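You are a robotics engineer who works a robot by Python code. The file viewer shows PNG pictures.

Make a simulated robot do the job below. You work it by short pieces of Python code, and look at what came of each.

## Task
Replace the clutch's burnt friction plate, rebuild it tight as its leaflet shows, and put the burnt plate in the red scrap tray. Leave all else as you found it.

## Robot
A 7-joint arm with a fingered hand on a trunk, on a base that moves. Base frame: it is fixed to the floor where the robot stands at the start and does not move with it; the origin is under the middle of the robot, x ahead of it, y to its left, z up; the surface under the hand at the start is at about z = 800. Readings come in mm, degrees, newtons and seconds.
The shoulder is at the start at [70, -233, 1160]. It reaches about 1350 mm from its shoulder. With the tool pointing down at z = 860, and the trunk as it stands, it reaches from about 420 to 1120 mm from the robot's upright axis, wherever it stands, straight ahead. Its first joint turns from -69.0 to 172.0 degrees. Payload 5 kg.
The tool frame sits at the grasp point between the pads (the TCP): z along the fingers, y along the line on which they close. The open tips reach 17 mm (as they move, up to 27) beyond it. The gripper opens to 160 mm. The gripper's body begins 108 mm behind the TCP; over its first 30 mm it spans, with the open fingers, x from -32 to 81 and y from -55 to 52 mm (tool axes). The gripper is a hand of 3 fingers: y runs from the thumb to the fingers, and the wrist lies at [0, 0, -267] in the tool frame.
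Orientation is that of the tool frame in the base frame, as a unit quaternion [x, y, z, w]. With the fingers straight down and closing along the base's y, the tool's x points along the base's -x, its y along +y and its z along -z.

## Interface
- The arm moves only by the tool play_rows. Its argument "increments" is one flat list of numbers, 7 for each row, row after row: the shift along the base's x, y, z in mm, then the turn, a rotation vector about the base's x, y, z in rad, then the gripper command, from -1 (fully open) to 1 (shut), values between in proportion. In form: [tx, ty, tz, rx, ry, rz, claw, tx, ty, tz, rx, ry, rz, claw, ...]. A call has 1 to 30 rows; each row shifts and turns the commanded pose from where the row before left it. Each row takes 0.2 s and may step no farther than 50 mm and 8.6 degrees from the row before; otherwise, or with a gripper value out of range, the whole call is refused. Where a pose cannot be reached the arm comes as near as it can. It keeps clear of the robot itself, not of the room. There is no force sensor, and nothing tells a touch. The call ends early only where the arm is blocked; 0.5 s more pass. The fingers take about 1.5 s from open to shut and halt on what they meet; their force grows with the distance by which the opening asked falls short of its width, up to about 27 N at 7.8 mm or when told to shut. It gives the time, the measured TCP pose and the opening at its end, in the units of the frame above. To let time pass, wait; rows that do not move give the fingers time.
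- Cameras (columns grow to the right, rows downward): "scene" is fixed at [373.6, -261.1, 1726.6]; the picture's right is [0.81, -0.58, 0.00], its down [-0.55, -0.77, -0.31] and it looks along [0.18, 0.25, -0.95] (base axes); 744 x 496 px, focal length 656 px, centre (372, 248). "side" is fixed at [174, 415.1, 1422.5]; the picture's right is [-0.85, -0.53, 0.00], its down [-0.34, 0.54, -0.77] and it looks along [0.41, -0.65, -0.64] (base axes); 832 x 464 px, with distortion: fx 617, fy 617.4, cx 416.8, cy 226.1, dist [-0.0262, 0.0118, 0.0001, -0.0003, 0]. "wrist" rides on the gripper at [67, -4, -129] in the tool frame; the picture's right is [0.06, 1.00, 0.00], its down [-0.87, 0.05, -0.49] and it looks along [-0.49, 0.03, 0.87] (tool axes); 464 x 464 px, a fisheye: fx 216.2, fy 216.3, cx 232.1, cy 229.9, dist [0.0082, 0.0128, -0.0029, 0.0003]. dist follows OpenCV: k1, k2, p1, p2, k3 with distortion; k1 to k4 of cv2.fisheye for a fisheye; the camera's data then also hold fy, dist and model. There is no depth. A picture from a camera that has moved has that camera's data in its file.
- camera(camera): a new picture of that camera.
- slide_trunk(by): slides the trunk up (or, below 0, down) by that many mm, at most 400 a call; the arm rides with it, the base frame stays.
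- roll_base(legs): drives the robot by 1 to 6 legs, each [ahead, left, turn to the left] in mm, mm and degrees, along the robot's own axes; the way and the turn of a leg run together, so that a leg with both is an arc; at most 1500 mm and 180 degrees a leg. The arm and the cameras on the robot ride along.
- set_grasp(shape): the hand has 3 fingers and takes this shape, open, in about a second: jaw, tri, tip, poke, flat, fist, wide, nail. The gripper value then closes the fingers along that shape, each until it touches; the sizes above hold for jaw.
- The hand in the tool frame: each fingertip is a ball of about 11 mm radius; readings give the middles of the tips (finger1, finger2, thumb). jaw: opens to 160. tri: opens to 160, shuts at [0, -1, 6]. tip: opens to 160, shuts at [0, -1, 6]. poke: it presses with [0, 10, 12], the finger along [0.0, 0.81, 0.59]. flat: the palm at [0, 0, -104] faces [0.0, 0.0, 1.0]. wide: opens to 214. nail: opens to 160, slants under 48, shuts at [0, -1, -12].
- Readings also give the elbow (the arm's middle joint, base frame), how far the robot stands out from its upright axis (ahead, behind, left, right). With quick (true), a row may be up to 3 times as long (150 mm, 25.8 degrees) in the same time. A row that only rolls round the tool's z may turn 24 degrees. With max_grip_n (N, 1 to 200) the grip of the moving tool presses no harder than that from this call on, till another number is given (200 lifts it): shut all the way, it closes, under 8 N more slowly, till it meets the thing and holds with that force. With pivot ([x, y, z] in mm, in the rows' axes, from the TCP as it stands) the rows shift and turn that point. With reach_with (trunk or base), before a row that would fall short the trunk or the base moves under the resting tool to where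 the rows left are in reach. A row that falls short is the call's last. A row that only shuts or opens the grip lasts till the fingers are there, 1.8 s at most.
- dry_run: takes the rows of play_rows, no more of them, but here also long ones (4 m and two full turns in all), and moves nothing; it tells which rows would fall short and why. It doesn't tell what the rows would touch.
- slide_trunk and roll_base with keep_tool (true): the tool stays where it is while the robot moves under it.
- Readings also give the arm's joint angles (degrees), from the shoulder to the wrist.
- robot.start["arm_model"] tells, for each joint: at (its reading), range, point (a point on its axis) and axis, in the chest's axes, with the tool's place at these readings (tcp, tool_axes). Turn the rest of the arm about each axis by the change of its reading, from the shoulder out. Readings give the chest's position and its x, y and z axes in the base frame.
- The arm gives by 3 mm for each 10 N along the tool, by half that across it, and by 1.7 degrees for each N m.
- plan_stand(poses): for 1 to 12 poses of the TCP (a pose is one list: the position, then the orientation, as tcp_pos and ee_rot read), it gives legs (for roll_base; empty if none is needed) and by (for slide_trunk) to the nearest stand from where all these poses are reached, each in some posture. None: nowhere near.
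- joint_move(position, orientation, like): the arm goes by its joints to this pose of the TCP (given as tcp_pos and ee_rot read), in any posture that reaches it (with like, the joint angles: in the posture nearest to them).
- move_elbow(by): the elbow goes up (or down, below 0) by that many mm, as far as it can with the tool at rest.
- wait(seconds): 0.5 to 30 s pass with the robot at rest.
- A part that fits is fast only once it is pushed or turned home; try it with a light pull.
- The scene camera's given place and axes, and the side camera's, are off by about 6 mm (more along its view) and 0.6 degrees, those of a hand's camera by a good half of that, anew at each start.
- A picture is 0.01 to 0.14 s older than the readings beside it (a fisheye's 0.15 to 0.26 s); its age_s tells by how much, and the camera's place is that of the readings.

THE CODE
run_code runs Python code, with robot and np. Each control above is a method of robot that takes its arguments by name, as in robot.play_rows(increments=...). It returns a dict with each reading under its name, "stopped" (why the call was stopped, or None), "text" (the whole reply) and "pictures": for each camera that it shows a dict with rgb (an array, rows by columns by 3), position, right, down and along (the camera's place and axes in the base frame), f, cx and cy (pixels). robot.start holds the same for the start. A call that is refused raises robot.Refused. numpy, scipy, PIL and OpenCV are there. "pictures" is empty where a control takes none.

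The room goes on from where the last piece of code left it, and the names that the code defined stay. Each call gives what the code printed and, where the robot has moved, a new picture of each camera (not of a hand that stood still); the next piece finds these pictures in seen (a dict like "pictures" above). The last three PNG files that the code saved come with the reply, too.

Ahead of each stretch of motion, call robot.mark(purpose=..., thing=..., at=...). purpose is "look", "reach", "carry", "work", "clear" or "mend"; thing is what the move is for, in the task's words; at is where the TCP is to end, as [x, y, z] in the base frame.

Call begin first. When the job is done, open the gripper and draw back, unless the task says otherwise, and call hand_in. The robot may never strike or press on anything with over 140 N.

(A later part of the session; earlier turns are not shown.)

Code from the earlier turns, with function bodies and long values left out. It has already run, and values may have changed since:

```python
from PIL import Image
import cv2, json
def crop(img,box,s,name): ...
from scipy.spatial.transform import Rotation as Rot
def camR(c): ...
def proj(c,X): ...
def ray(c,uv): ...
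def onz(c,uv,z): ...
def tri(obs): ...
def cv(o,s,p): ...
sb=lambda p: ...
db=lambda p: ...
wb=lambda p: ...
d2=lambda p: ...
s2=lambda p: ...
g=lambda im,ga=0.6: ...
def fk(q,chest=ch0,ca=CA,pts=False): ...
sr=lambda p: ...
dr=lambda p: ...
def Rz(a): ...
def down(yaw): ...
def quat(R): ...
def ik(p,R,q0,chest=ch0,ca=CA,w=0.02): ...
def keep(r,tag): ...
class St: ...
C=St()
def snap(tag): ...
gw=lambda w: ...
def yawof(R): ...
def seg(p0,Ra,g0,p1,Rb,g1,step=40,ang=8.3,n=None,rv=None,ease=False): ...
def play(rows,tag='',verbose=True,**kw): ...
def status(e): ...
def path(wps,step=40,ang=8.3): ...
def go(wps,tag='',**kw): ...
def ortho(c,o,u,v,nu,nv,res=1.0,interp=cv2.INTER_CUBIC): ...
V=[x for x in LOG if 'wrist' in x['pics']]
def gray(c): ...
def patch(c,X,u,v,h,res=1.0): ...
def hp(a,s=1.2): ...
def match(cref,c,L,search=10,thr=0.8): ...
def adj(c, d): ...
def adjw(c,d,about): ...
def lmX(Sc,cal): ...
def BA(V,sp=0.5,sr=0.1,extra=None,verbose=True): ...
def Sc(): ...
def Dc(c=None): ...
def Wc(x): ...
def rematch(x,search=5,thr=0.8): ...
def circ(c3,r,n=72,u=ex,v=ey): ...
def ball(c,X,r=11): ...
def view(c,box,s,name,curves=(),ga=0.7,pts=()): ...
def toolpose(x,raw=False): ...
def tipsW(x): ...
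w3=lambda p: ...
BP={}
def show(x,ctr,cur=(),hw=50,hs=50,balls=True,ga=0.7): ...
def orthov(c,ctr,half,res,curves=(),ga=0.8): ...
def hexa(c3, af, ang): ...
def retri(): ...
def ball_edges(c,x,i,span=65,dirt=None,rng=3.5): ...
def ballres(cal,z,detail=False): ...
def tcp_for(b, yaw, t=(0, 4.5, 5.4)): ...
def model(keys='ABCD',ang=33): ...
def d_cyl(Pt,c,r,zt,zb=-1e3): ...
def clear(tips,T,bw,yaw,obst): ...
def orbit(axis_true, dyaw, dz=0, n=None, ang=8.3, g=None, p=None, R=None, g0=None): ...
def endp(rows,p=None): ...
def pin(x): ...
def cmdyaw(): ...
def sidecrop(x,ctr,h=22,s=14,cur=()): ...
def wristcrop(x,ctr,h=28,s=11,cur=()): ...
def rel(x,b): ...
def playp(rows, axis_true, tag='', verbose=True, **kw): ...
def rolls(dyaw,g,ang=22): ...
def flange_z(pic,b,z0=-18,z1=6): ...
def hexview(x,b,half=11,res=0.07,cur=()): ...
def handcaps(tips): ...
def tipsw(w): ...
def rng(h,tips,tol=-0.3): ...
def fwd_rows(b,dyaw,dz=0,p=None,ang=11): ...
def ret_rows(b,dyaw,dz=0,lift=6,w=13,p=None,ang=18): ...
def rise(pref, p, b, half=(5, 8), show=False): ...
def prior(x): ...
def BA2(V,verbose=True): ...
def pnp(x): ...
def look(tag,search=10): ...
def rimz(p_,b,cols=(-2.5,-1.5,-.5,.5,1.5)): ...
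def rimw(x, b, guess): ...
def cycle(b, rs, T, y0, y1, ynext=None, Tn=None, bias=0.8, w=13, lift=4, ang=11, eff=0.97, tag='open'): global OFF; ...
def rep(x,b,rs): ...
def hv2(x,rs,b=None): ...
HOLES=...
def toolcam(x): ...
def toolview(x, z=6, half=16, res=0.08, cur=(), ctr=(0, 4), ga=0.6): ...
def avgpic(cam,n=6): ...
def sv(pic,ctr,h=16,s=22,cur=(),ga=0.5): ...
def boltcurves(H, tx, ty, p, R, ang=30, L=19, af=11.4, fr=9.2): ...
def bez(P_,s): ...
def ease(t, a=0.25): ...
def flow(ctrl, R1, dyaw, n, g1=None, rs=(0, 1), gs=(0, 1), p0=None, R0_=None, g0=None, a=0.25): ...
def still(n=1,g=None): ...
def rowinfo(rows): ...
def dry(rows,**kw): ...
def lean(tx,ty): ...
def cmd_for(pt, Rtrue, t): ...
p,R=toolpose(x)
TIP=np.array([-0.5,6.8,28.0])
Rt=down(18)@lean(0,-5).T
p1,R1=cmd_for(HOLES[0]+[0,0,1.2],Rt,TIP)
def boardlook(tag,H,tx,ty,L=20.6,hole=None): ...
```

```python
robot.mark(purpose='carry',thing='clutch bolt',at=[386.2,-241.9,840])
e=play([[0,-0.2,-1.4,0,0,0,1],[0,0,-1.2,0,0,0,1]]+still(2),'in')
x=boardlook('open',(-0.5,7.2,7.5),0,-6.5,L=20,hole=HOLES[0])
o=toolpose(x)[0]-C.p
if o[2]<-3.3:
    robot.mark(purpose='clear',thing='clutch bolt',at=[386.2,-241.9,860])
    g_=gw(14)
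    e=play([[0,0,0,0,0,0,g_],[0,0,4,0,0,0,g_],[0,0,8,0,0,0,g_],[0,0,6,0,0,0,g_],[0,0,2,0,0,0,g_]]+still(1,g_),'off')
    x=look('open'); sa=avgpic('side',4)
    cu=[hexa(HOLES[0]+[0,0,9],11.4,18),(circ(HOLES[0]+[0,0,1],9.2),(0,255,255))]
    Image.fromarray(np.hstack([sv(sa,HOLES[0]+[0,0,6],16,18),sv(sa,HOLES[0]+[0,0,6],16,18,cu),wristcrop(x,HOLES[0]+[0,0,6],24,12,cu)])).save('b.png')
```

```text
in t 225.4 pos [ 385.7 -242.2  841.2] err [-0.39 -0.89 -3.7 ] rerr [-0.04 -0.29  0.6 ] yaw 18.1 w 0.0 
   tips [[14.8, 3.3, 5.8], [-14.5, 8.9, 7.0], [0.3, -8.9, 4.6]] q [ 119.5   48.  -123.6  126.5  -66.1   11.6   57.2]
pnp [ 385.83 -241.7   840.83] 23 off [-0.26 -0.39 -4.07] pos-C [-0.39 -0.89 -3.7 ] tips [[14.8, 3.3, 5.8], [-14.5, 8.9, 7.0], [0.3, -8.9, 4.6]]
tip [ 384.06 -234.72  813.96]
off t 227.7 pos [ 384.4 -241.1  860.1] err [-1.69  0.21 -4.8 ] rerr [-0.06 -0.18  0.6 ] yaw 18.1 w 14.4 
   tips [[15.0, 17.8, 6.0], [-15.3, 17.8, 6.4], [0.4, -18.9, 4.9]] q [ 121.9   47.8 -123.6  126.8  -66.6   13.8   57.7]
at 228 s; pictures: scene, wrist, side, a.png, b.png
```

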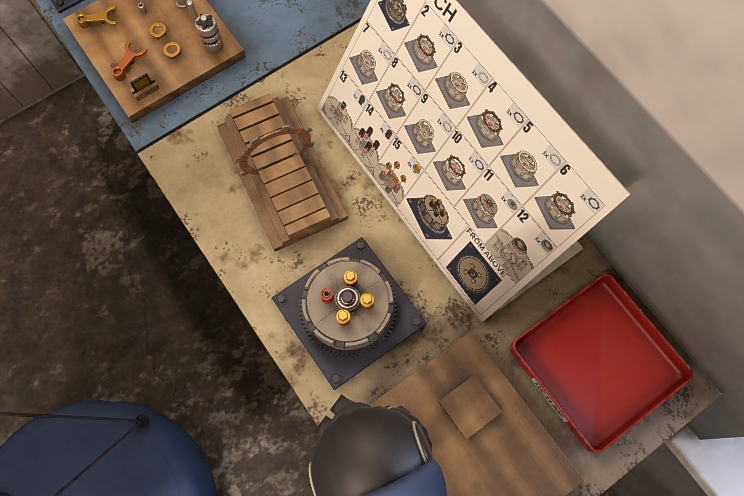

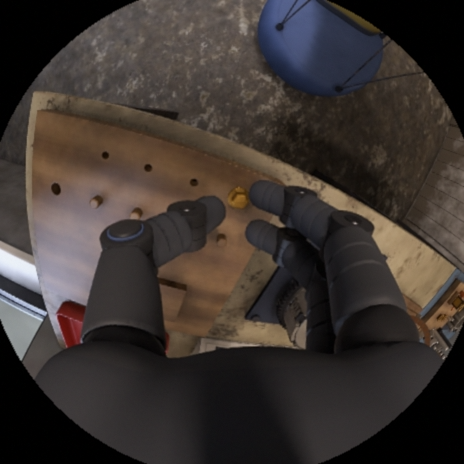

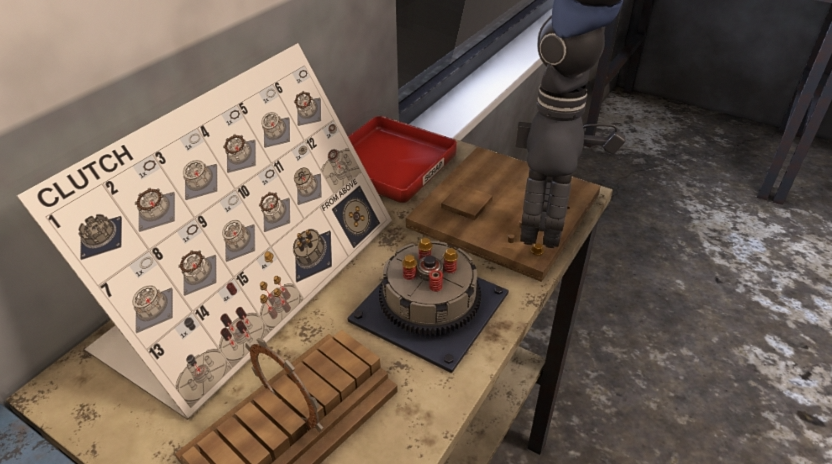

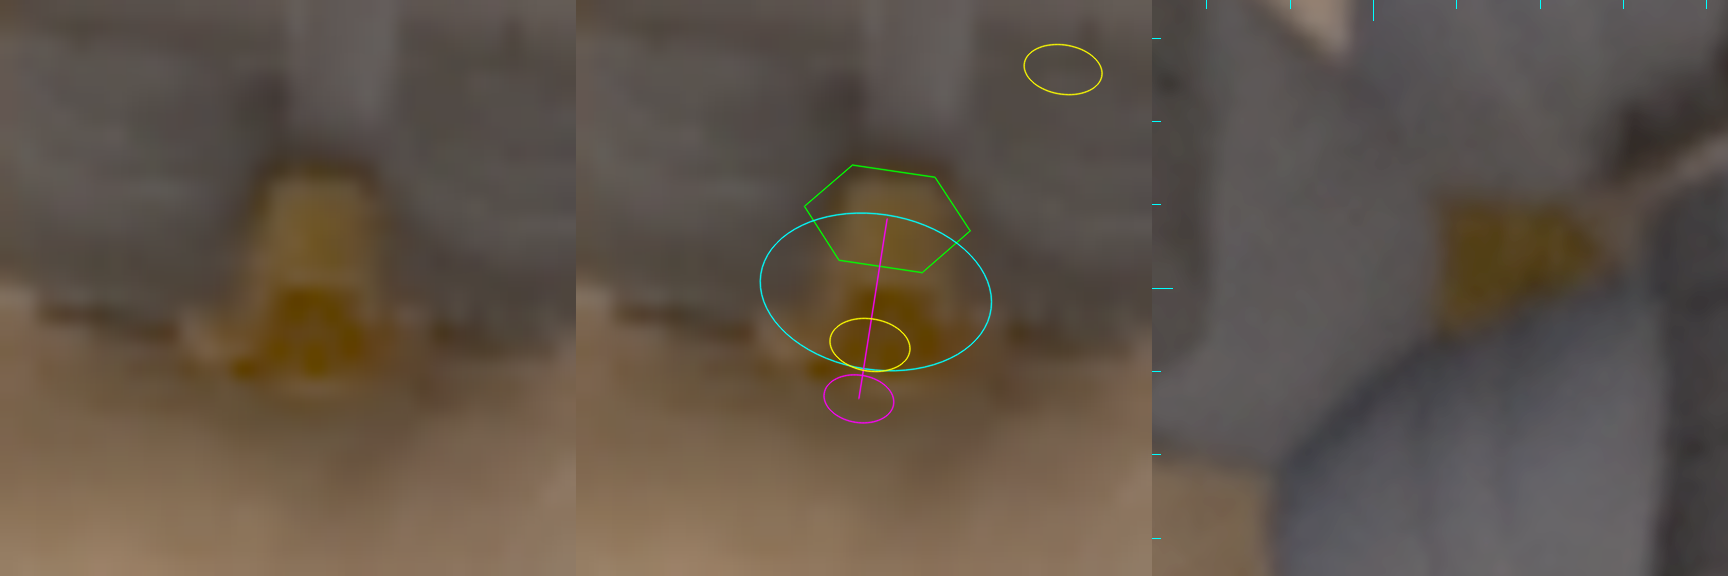

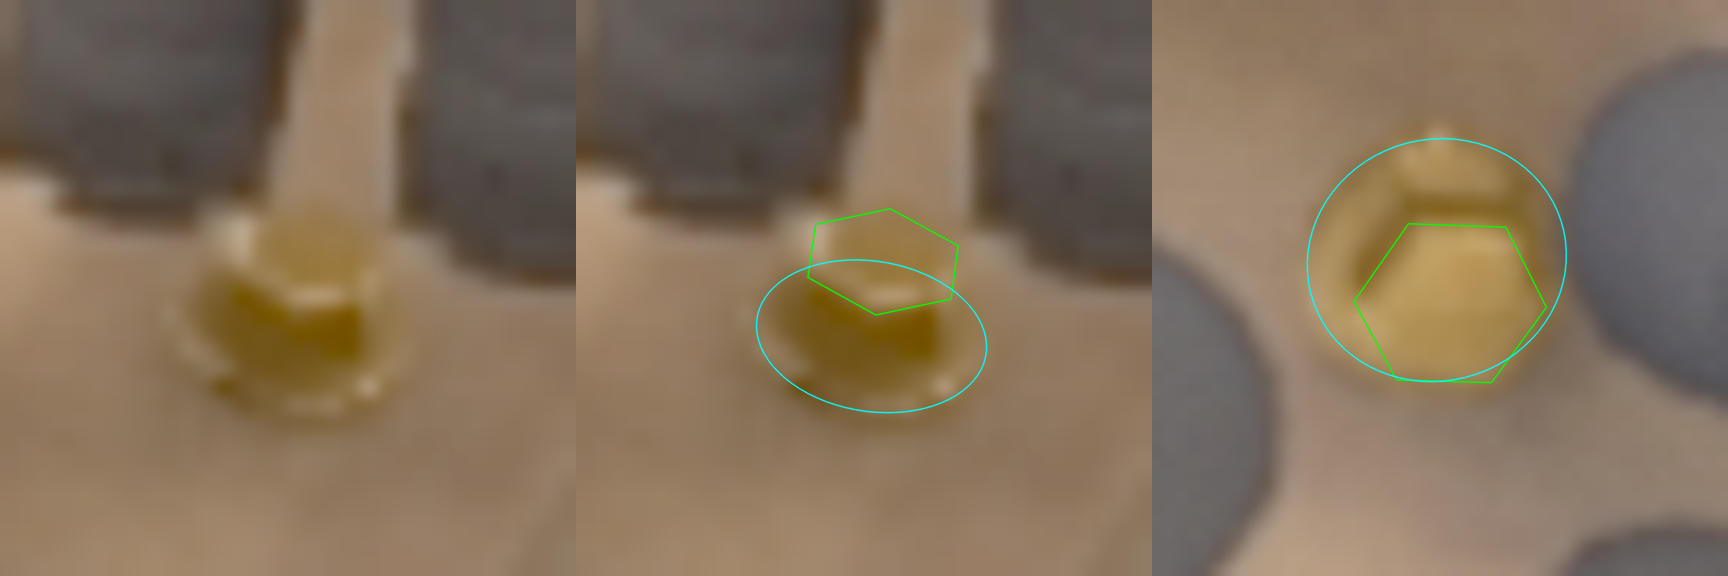

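```python
p,R=toolpose(x); print(p-C.p); OFF=np.array([0.0,-0.6,-4.3]); RERR=Rz(0.6)
CC=np.array([470.6,-75.2,0])
def uvec(a): return np.array([np.cos(np.radians(a)),np.sin(np.radians(a)),0])
OUT={'A':45,'B':135,'C':-45,'D':-135}
WROLL=100; TH=np.array([0,-12-WROLL/2,5.5])
k='C'; bb=np.array(BP[k],float); yaw=OUT[k]+90
p1,R1=cmd_for(bb+22*uvec(OUT[k]-90)+[0,0,20],down(yaw),TH); print(p1)
rows=flow([C.p+[0,0,90],p1+[0,-60,45],p1],R1,yaw-18,11,g1=gw(WROLL),gs=(0.1,0.8))+still(2,gw(WROLL))
rowinfo(rows); print((C.p+np.cumsum(np.array(rows)[:,:3],0)).round(0).tolist())
robot.mark(purpose='reach',thing='clutch bolt',at=list(map(float,p1+OFF-[0,0,19])))
e=play(rows,'over C',max_grip_n=200)
x=look('open'); p,R=toolpose(x); print('off',p-C.p,len(x['obs']),np.degrees(Rot.from_matrix(R@C.R.T).as_rotvec()),'thumb',tipsW(x)[2]-bb)
show(x,bb,model('ACD'),hw=70,hs=70)
```

```text
[-0.83 -0.39 -5.5 ]
[429.83 -64.76 926.03]
13 rows, max step 28.4 mm, 2.9 deg
[[386.0, -241.0, 870.0], [387.0, -239.0, 885.0], [390.0, -230.0, 909.0], [397.0, -211.0, 929.0], [404.0, -187.0, 942.0], [412.0, -161.0, 949.0], [419.0, -133.0, 950.0], [425.0, -106.0, 946.0], [429.0, -82.0, 937.0], [430.0, -69.0, 929.0], [430.0, -65.0, 926.0], [430.0, -65.0, 926.0], [430.0, -65.0, 926.0]]
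over C t 230.4 pos [429.2 -64.1 920.4] err [-0.63  0.66 -5.63] rerr [ 0.02 -0.36  0.63] yaw 45.0 w 97.8 
   tips [[14.9, 59.6, 6.1], [-15.1, 59.6, 6.1], [-0.3, -62.1, 5.1]] q [ 122.8   26.2 -116.7  118.6  -66.4   19.8   44.8]
off [ 0.5   0.01 -4.54] 38 [ 0.01 -0.32  0.74] thumb [-14.64 -14.69  20.39]
at 230 s; pictures: scene, wrist, side, a.png, b.png
```

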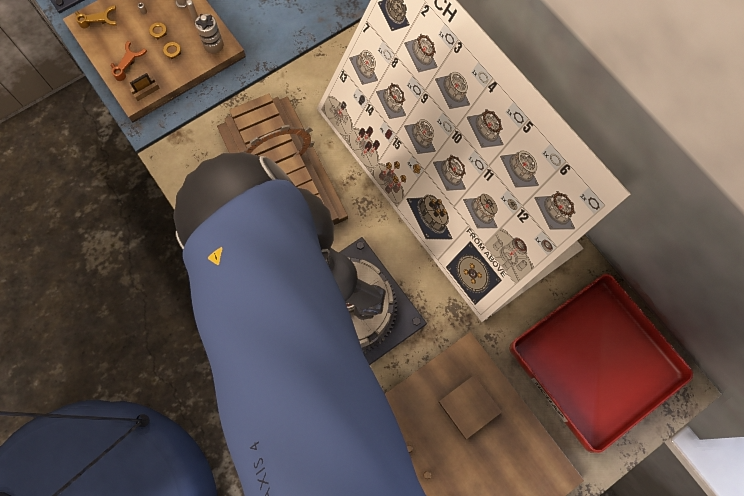

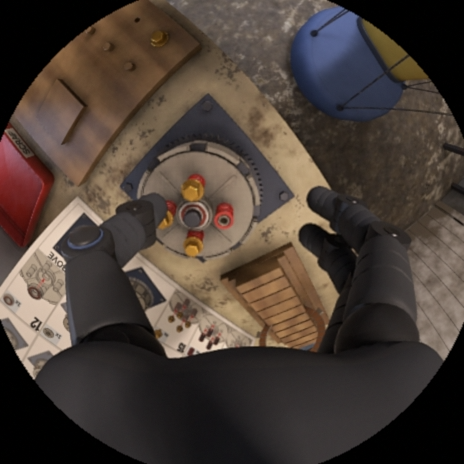

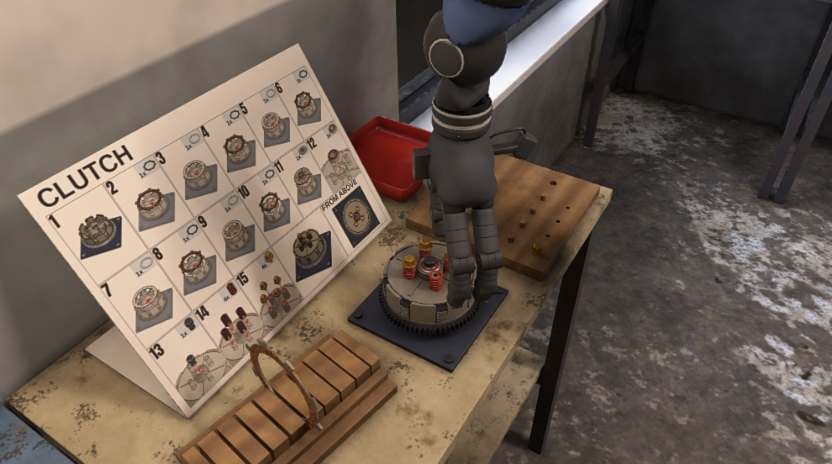

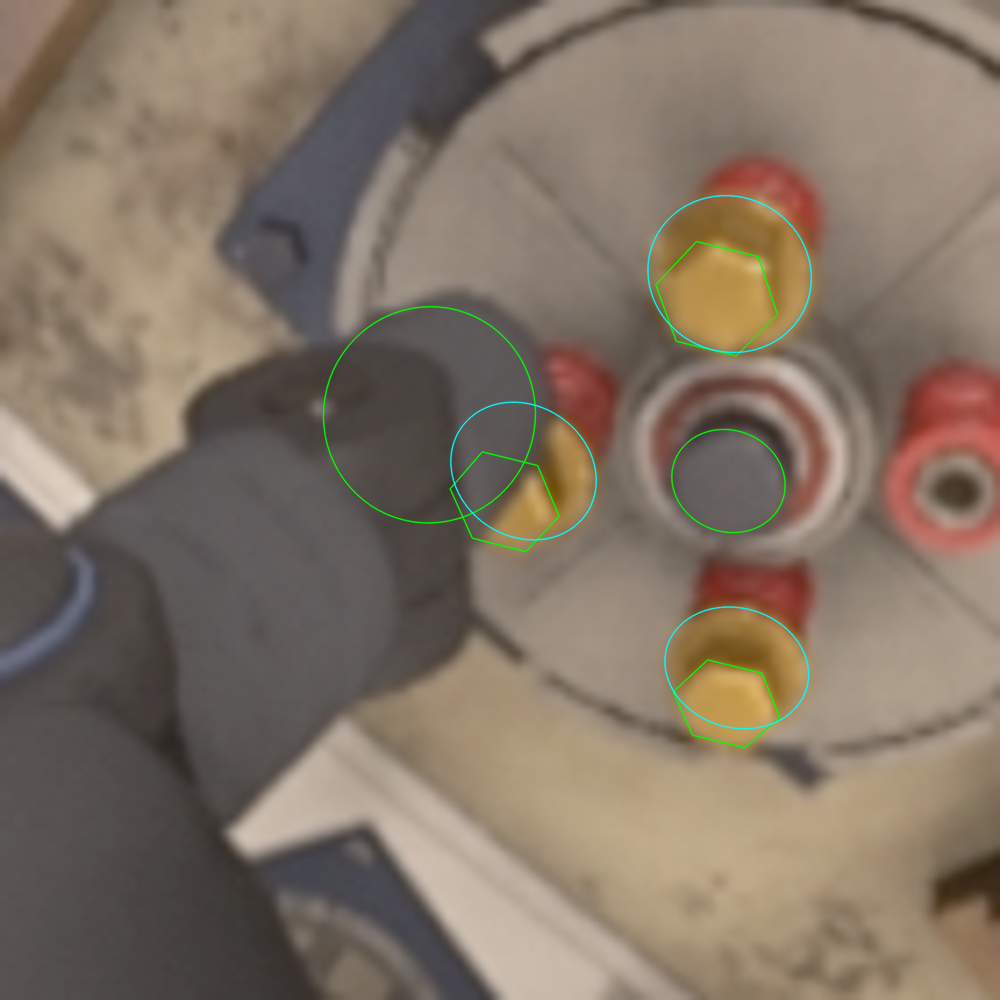

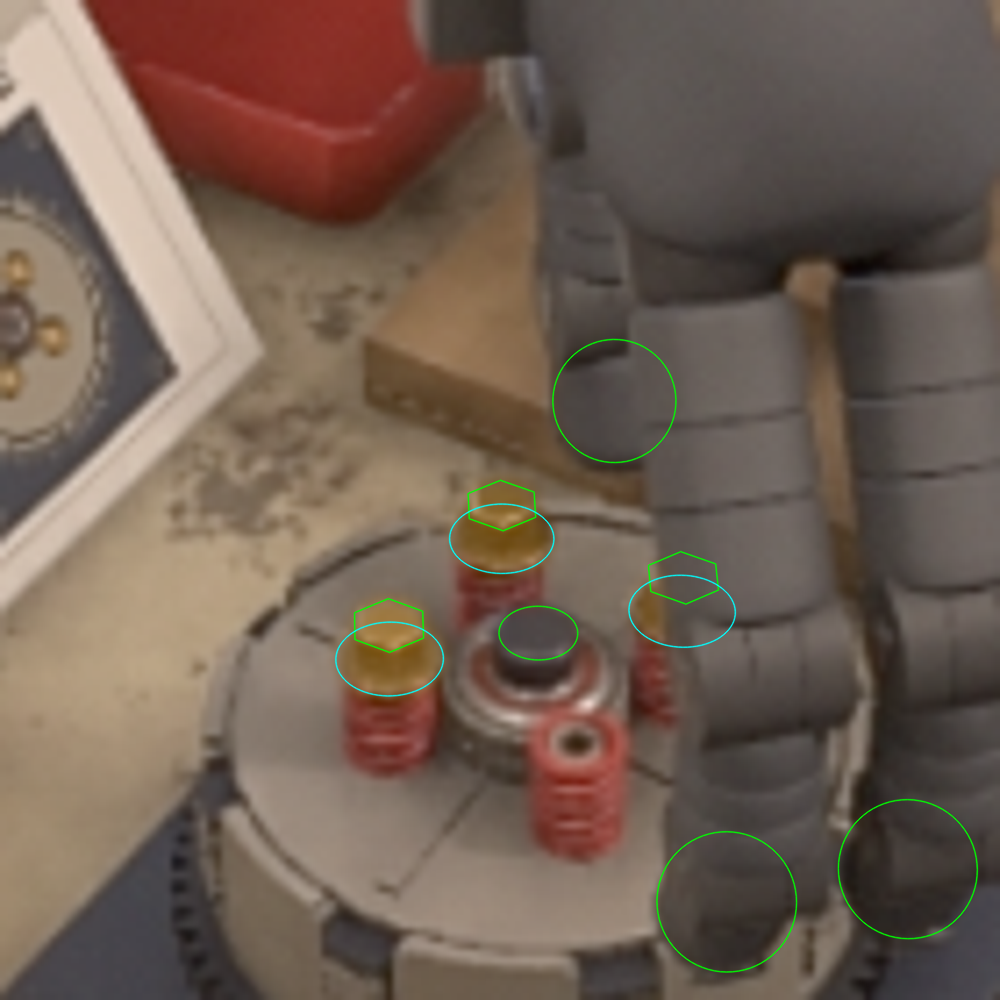

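```python
OFF=np.array([0.4,-0.1,-4.6]); RERR=R@C.R.T; TH=np.array([-0.2,-62.1,5.1]); GR=gw(WROLL)
def thumb_cmd(k,az,r,h,rs=0):
    # command for the thumb's middle at azimuth az from the bolt's outward line, r from its axis, h over its top
    Rt=RERR@C.R
    return np.array(BP[k],float)+r*uvec(OUT[k]+az)+[0,0,h+rs]-Rt@TH-OFF
def rpress(az,F): return 18.1-F*(0.27*np.sin(np.radians(az))**2+0.36*np.cos(np.radians(az))**2)
def torows(pts,g=None):
    p=C.p.copy(); rows=[]
    for q in pts: rows.append(list(np.array(q)-p)+[0,0,0,C.g if g is None else g]); p=np.array(q)
    return rows
def hexpics(x,k,rs=0,name='a.png',ref=None):
    bb=np.array(BP[k],float); out=[]
    for v in ([ref] if ref else [])+[x]:
        cu=[hexa(bb+[0,0,rs],11.4,33)]
        out.append(np.hstack([orthov(Wc(v),bb+[0,0,rs],14,0.07,[],0.6),hexview(v,bb+[0,0,rs],14),sidecrop(v,bb-[0,0,3],20,10)]))
    Image.fromarray(np.vstack(out)).save(name)
xr=x
robot.mark(purpose='work',thing='clutch bolt',at=list(map(float,thumb_cmd('C',-30,18,1)+OFF)))
pts=[thumb_cmd('C',-90,22,10),thumb_cmd('C',-90,21.5,2),thumb_cmd('C',-90,17,0.5),thumb_cmd('C',-85,rpress(-85,16),0.3)]+[thumb_cmd('C',a,rpress(a,16),0.3) for a in (-70,-55,-40)]
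e=play(torows(pts)+still(2),'roll')
x=look('pull'); p,R=toolpose(x); t=tipsW(x)[2]-bb; print('off',p-C.p-OFF,len(x['obs']),'thumb',t,np.hypot(*t[:2]),np.degrees(np.arctan2(t[1],t[0]))-OUT['C'])
hexpics(x,'C',ref=xr)
```

```text
roll t 232.7 pos [445.  -64.6 902.7] err [-0.77 -1.83 -3.29] rerr [-0.13 -0.3   0.27] yaw 44.7 w 100.5 
   tips [[14.9, 59.6, 6.1], [-15.1, 59.6, 6.1], [-0.4, -63.9, 5.1]] q [ 120.9   25.6 -117.4  116.5  -66.4   18.5   43.7]
off [ 0.28 -1.46  0.67] 33 thumb [  2.43 -15.87   1.  ] 16.05767283158176 -36.288532480407255
Traceback (most recent call last):
  File "code79", line 22, in <module>
    hexpics(x,'C',ref=xr)
    ~~~~~~~^^^^^^^^^^^^^^
  File "code79", line 15, in hexpics
    out.append(np.hstack([orthov(Wc(v),bb+[0,0,rs],14,0.07,[],0.6),hexview(v,bb+[0,0,rs],14),sidecrop(v,bb-[0,0,3],20,10)]))
               ~~~~~~~~~^^^^^^^^^^^^^^^^^^^^^^^^^^^^^^^^^^^^^^^^^^^^^^^^^^^^^^^^^^^^^^^^^^^^^^^^^^^^^^^^^^^^^^^^^^^^^^^^^^^
ValueError: all the input array dimensions except for the concatenation axis must match exactly, but along dimension 0, the array at index 0 has size 399 and the array at index 2 has size 400
at 233 s; pictures: scene, wrist, side
```

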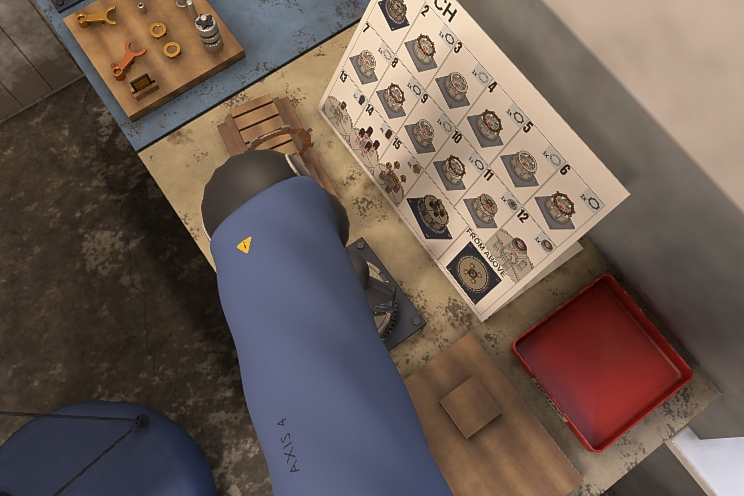

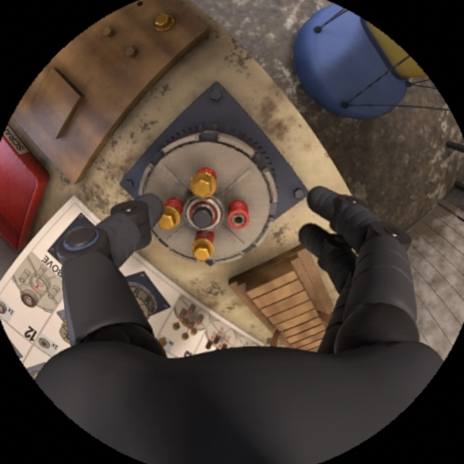

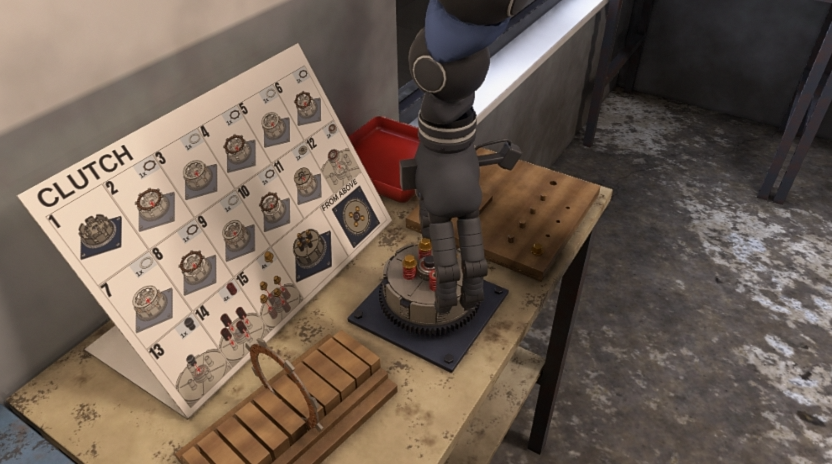

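```python
def hstackp(ims):
    h=min(i.shape[0] for i in ims); return np.hstack([i[:h] for i in ims])
def hexpics(x,k,rs=0,name='a.png',ref=None,ang=33):
    bb=np.array(BP[k],float); out=[]
    for v in ([ref] if ref else [])+[x]:
        cu=[hexa(bb+[0,0,rs],11.4,ang)]
        out.append(hstackp([orthov(Wc(v),bb+[0,0,rs],14,0.07,[],0.6),orthov(Wc(v),bb+[0,0,rs],14,0.07,cu,0.6),hexview(v,bb+[0,0,rs],14),sidecrop(v,bb-[0,0,3],20,10)]))
    Image.fromarray(np.vstack(out)).save(name)
hexpics(x,'C',ref=xr)
```

```text
at 233 s; pictures: a.png
```

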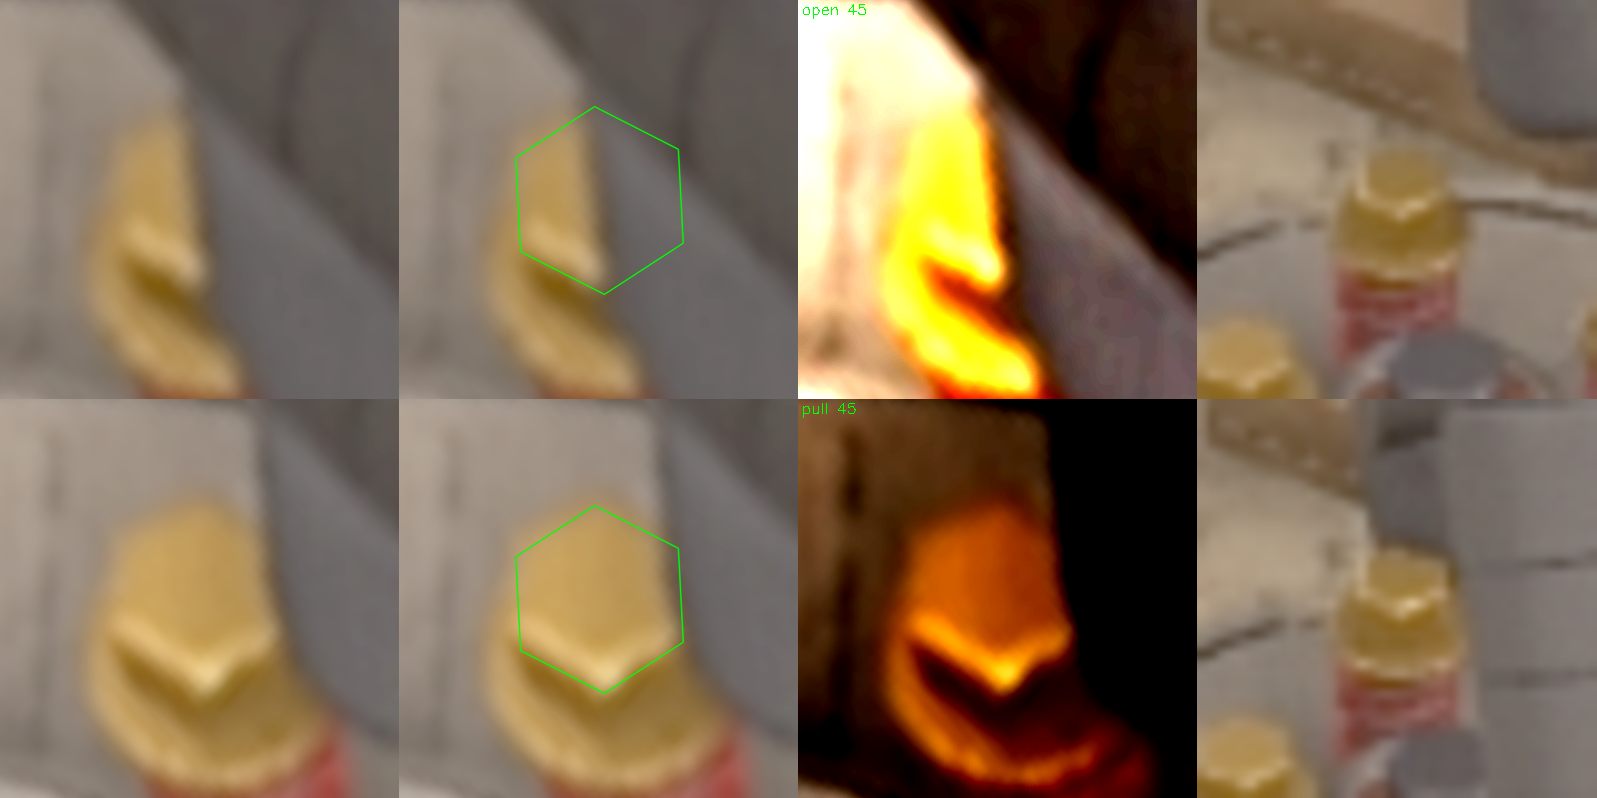

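```python
xr=x
e=play(torows([thumb_cmd('C',a,rpress(a,16),0.3) for a in (-28,)])+still(2),'roll')
x=look('pull'); p,R=toolpose(x); t=tipsW(x)[2]-bb; print('off',p-C.p-OFF,len(x['obs']),'thumb',t,np.hypot(*t[:2]),np.degrees(np.arctan2(t[1],t[0]))-OUT['C'])
hexpics(x,'C',ref=xr)
```

```text
roll t 233.5 pos [447.8 -64.8 902.4] err [-0.54 -2.82 -3.59] rerr [-0.23 -0.34  0.27] yaw 44.7 w 100.2 
   tips [[14.9, 59.6, 6.1], [-15.1, 59.6, 6.1], [-0.1, -63.4, 5.2]] q [ 120.9   25.5 -117.5  116.1  -66.5   18.6   43.4]
off [ 0.59 -2.89  1.17] 34 thumb [  4.66 -16.49   1.57] 17.132458051240008 -29.20747708476128
at 234 s; pictures: scene, wrist, side, a.png
```

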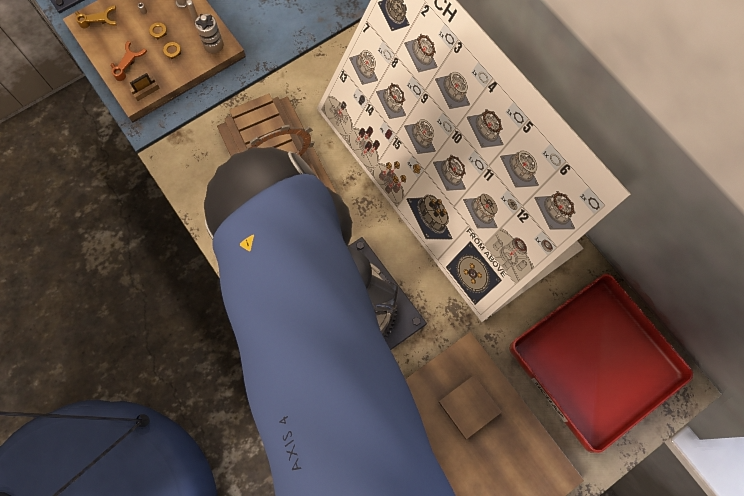

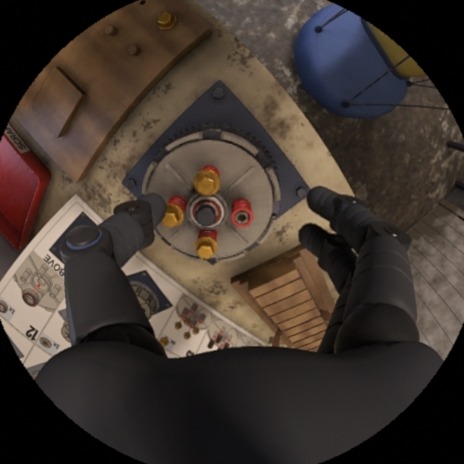

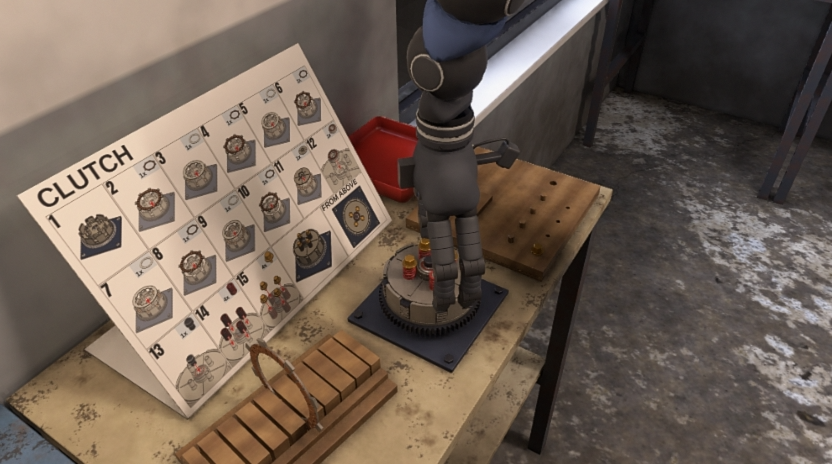

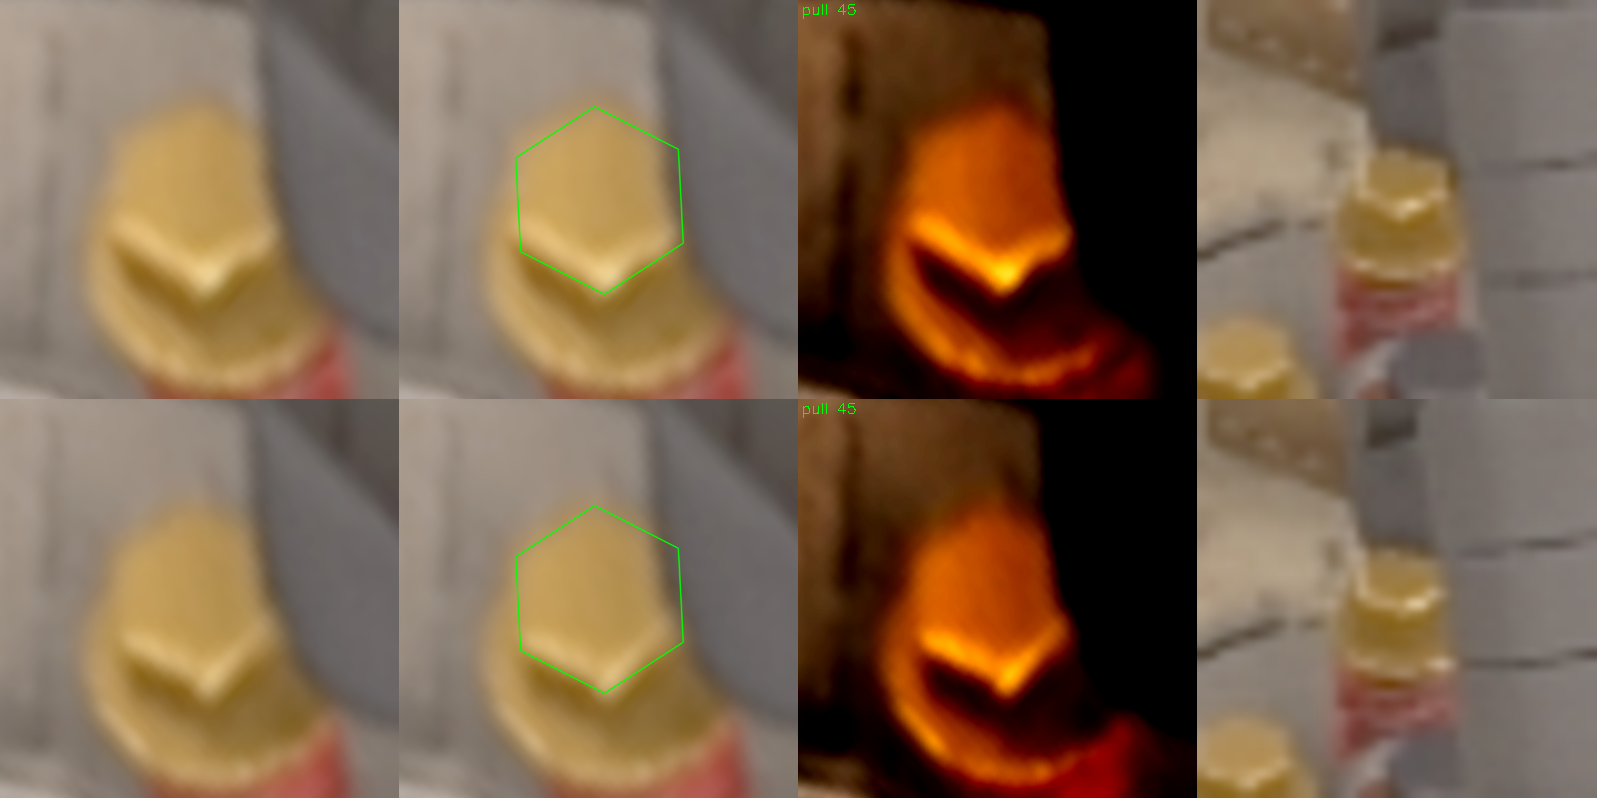

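```python
def hexang(x,bb,res=0.1):
    im=orthov(Wc(x),bb,10,res,[],1.0).astype(float); n=len(im)
    gold=((im[...,0]-im[...,2])/(im[...,0]+1)>0.35).astype(np.float32); gold=cv2.erode(gold,np.ones((9,9)))
    L=np.log(im[...,:2].mean(2)+5); L=cv2.GaussianBlur(L,(0,0),2)
    gy,gx=np.gradient(L); v,u=np.mgrid[:n,:n]; X=10-v*res; Y=10-u*res; r=np.hypot(X,Y)
    ang=np.arctan2(-gx,-gy); m=(gx**2+gy**2)*gold*(r>3.5)*(r<7.6)
    z=(m*np.exp(6j*ang)).sum()/m.sum()
    return round(np.degrees(np.angle(z))/6%60,1),round(abs(z),2)
print([hexang(v,bb) for v in (V[-2],V[-1])],hexang(V[-1],np.array(BP['D'])),hexang(V[-1],np.array(BP['A'])))
def thumbaz(x,k):
    t=tipsW(x)[2]-BP[k]; return round((np.degrees(np.arctan2(t[1],t[0]))-OUT[k]+180)%360-180,1),round(np.hypot(*t[:2]),1),round(t[2],1)
xs=[x]
for az in ((-19,-10),(5,20),):
    e=play(torows([thumb_cmd('C',a,rpress(a,15),0.4) for a in az])+still(2),'roll',verbose=False)
    x=look('pull'); xs.append(x); print(az,thumbaz(x,'C'),hexang(x,bb+[0,0,0.4]))
Image.fromarray(np.vstack([hstackp([orthov(Wc(v),bb+[0,0,.4],14,0.07,[],0.6) for v in xs]),hstackp([hexview(v,bb+[0,0,.4],14) for v in xs])])).save('a.png')
```

```text
[(np.float64(34.3), np.float64(0.36)), (np.float64(41.4), np.float64(0.4))] (np.float64(43.6), np.float64(0.13)) (np.float64(41.2), np.float64(0.32))
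(-19, -10) (np.float64(-12.2), np.float64(17.2), np.float64(1.3)) (np.float64(59.1), np.float64(0.37))
(5, 20) (np.float64(12.0), np.float64(16.8), np.float64(1.4)) (np.float64(27.3), np.float64(0.34))
at 236 s; pictures: scene, wrist, side, a.png
```

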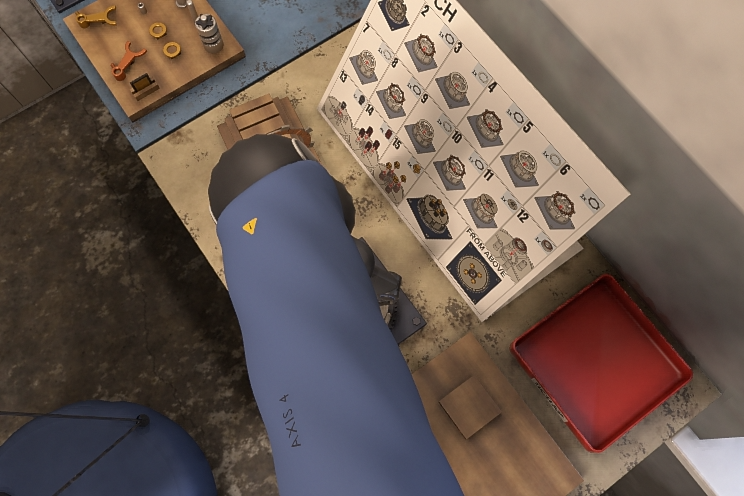

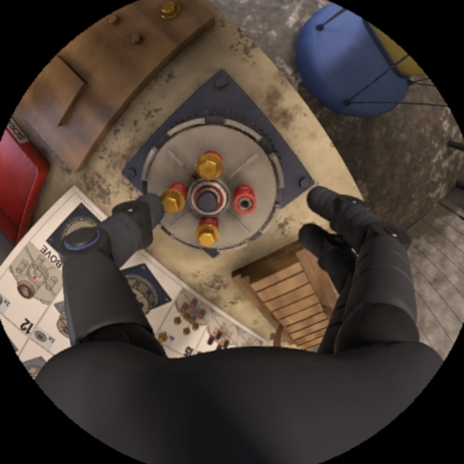

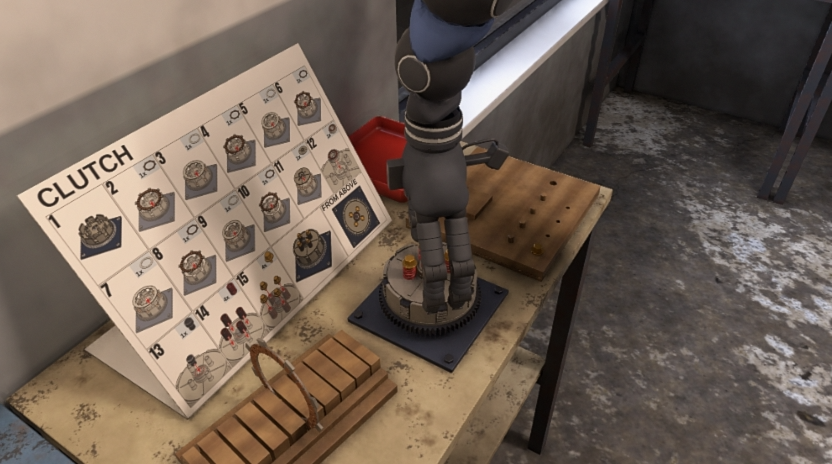

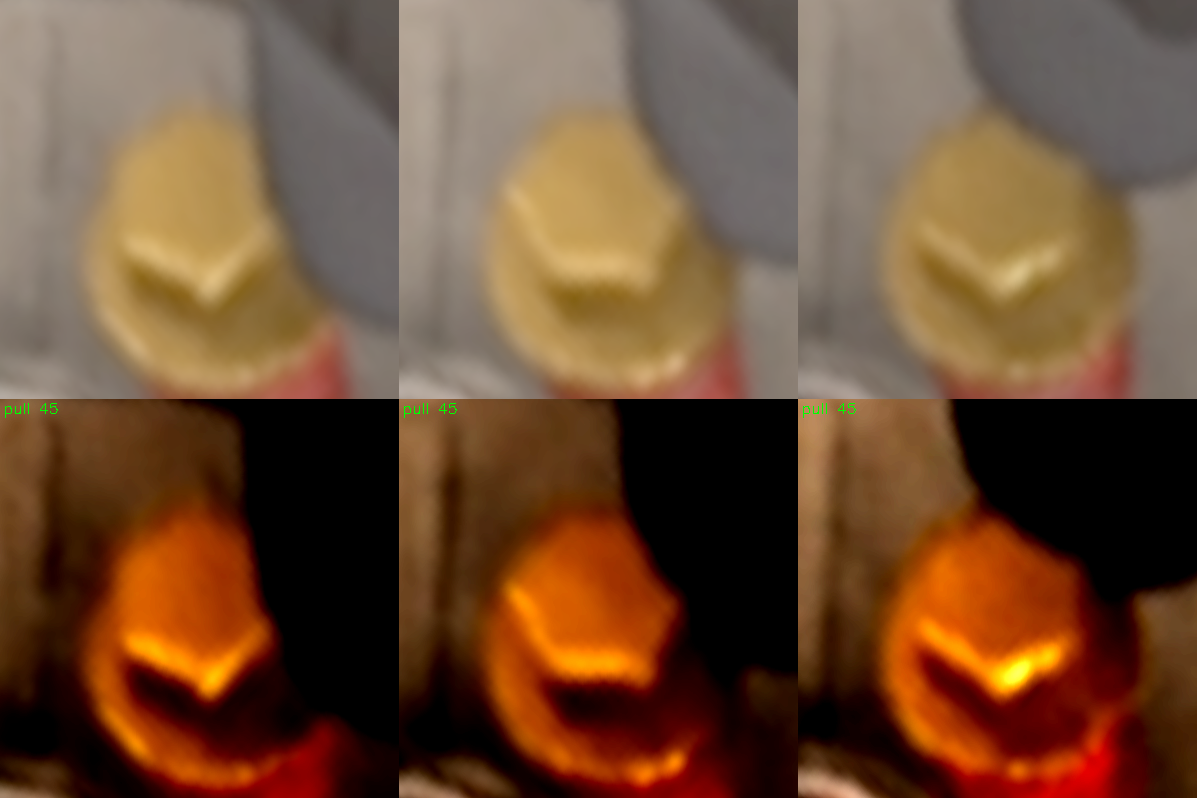

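```python
def prior(x):
    if x['tag'] in ('fwd','turn1','turn1b','t','mid','lift'): return np.array([1.5,1.5,1.3,.15,.15,3.])
    if x['tag'] in ('pull','pull2'): return np.array([2.5,2.5,4,.3,.3,.4])
    if x['tag']=='mov': return np.array([6,6,4,.3,.3,.4])
    return np.array([1.2,1.2,1.5,.13,.13,.15])
e=play(torows([thumb_cmd('C',a,rpress(a,15),0.6) for a in (38,56,74,92)]),'roll',verbose=False)
x1=look('mov'); print(thumbaz(x1,'C'),hexang(x1,bb+[0,0,0.8]),x1['pics']['wrist'].get('age_s'))
e=play(torows([thumb_cmd('C',88,21.5,1.5)]+[thumb_cmd('C',a,23,1.5) for a in (45,0,-45)]+[thumb_cmd('C',-88,21.5,1.3)])+still(1),'back',verbose=False)
x=look('open'); print(thumbaz(x,'C'),hexang(x,bb+[0,0,1]),toolpose(x)[0]-C.p)
print('side',rise(xr['pics']['side'],x['pics']['side'],bb),rimz(x['pics']['side'],bb)[2:],rimz(V[-8]['pics']['side'],bb)[2:])
print('wrist',[rimw(v,bb,0.5) for v in (xr,xs[1],xs[2],x1,x)])
xs=[xr,x1,x]
Image.fromarray(np.vstack([hstackp([orthov(Wc(v),bb+[0,0,.4],14,0.07,[],0.6) for v in xs]),hstackp([sidecrop(v,bb-[0,0,3],20,10)[:399,:399] for v in xs])])).save('a.png')
```

```text
(np.float64(105.2), np.float64(16.4), np.float64(2.4)) (np.float64(46.8), np.float64(0.33)) 0.183
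(np.float64(-80.2), np.float64(20.0), np.float64(2.1)) (np.float64(7.9), np.float64(0.34)) [ 3.93 -1.59 -3.43]
side (np.float64(0.85), np.float64(0.93)) (array([-10.85,  -5.5 ]), np.float64(3.650000000000251)) (array([-10.85,  -6.65]), np.float64(-8.049999999999915))
wrist [np.float64(-7.7), np.float64(-8.1), np.float64(-7.7), np.float64(-8.1), np.float64(-7.1)]
at 238 s; pictures: scene, wrist, side, a.png
```

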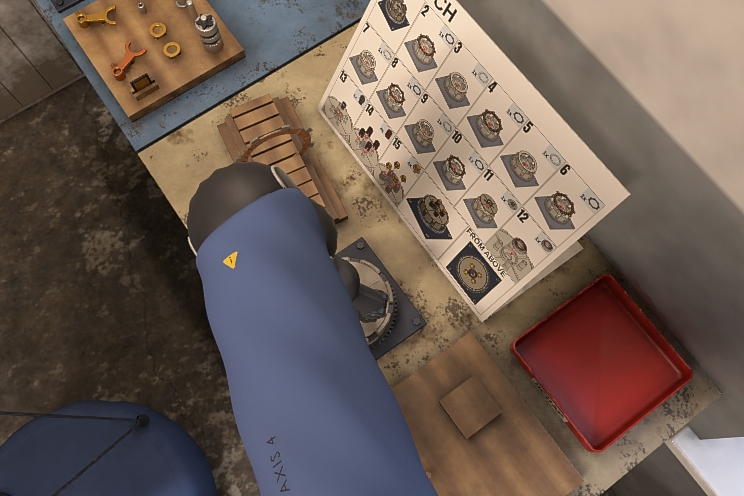

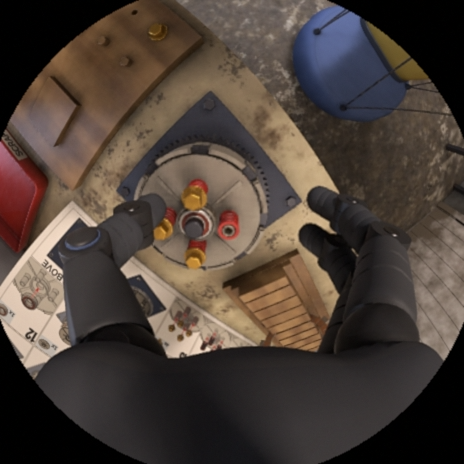

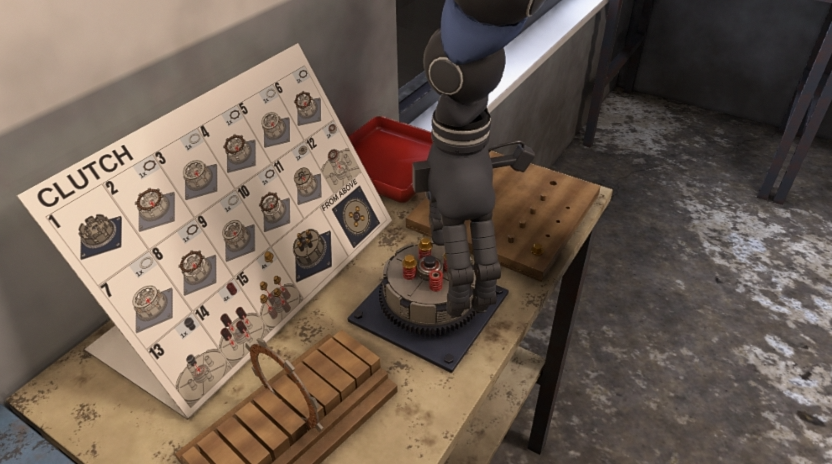

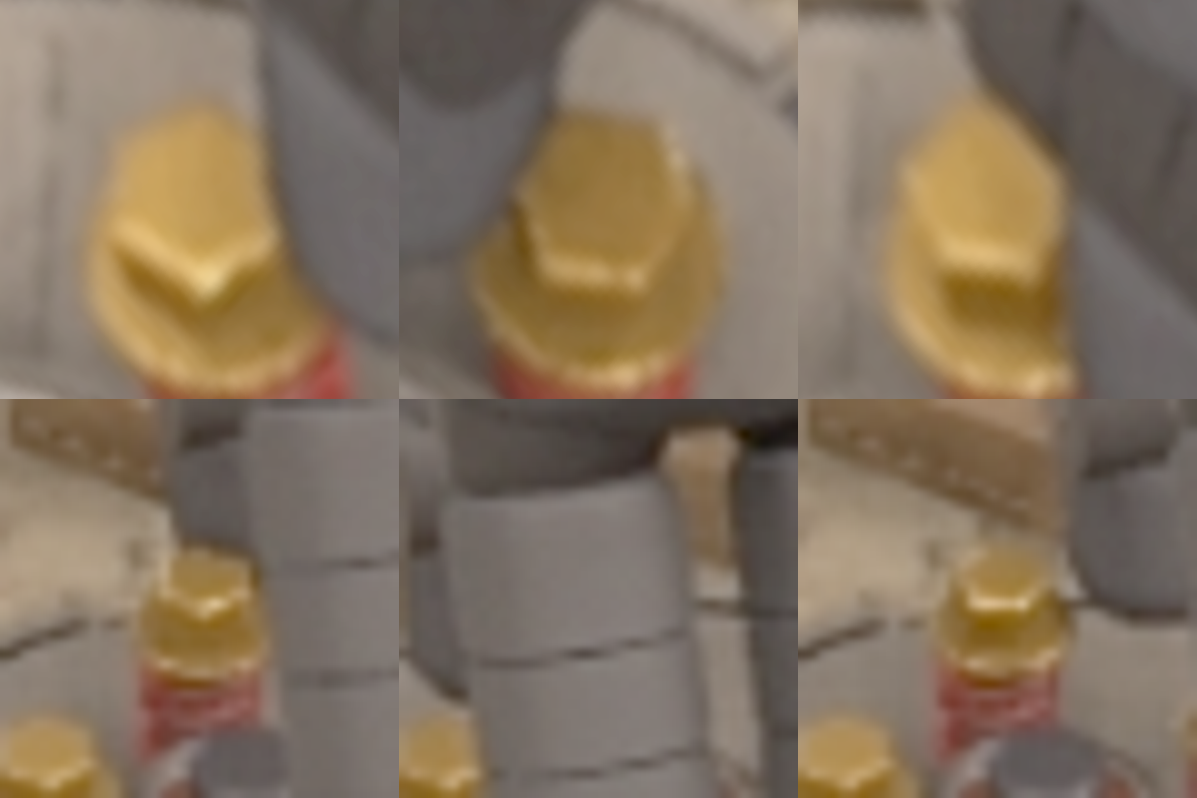

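```python
def rp(az,F,r0): return r0-F*(0.29*np.sin(np.radians(az))**2+0.40*np.cos(np.radians(az))**2)
def stroke_pts(k,rs,drs,sg=1,F=13,h=-3.5,r0=20.7,a0=92,a1=88,n=9):
    P_=[thumb_cmd(k,-sg*a0,r0+1.5,h,rs),thumb_cmd(k,-sg*(a0-4),rp(a0-4,F,r0),h,rs)]
    for i in range(1,n+1):
        a=-(a0-4)+(a0-4+a1)*i/n; P_.append(thumb_cmd(k,sg*a,rp(a,F,r0),h,rs+drs*i/n))
    P_.append(thumb_cmd(k,sg*(a1+2),r0+3,h,rs+drs))
    return P_
def back_pts(k,rs,sg=1,h=-3.5,r0=20.7): return [thumb_cmd(k,sg*a,r0+5,h,rs) for a in (50,10,-30,-65)]
RS={'C':1.0}
def rollcheck(k,ref,tag='open'):
    x=look(tag); bb=np.array(BP[k],float)
    print('thumb',thumbaz(x,k),'hex',hexang(x,bb+[0,0,RS[k]]),'off',toolpose(x)[0]-C.p-OFF,'side',rise(ref,x['pics']['side'],bb),'wrist',round(rimw(x,bb,RS[k])+8,2))
    return x
refC=V[-8]['pics']['side']; print(V[-8]['tag'],thumbaz(V[-8],'C'))
pts=stroke_pts('C',1.0,1.0)+back_pts('C',2.0)+[thumb_cmd('C',-92,22.2,-3.5,2.0)]
e=play(torows(pts)+still(2),'roll',verbose=False); RS['C']=2.0
x2=x; x=rollcheck('C',refC); print(rise(refC,x2['pics']['side'],bb))
xs=[V[-9],x2,x]
Image.fromarray(np.vstack([hstackp([orthov(Wc(v),bb+[0,0,.4],14,0.07,[],0.6) for v in xs]),hstackp([sidecrop(v,bb-[0,0,3],20,10)[:399,:399] for v in xs])])).save('a.png')
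```

```text
open (np.float64(-75.8), np.float64(192.9), np.float64(-43.3))
thumb (np.float64(-92.3), np.float64(21.1), np.float64(-1.2)) hex (np.float64(1.6), np.float64(0.24)) off [1.2  0.04 0.74] side (np.float64(0.3), np.float64(0.94)) wrist 1.3
(np.float64(0.25), np.float64(0.96))
at 242 s; pictures: scene, wrist, side, a.png
```

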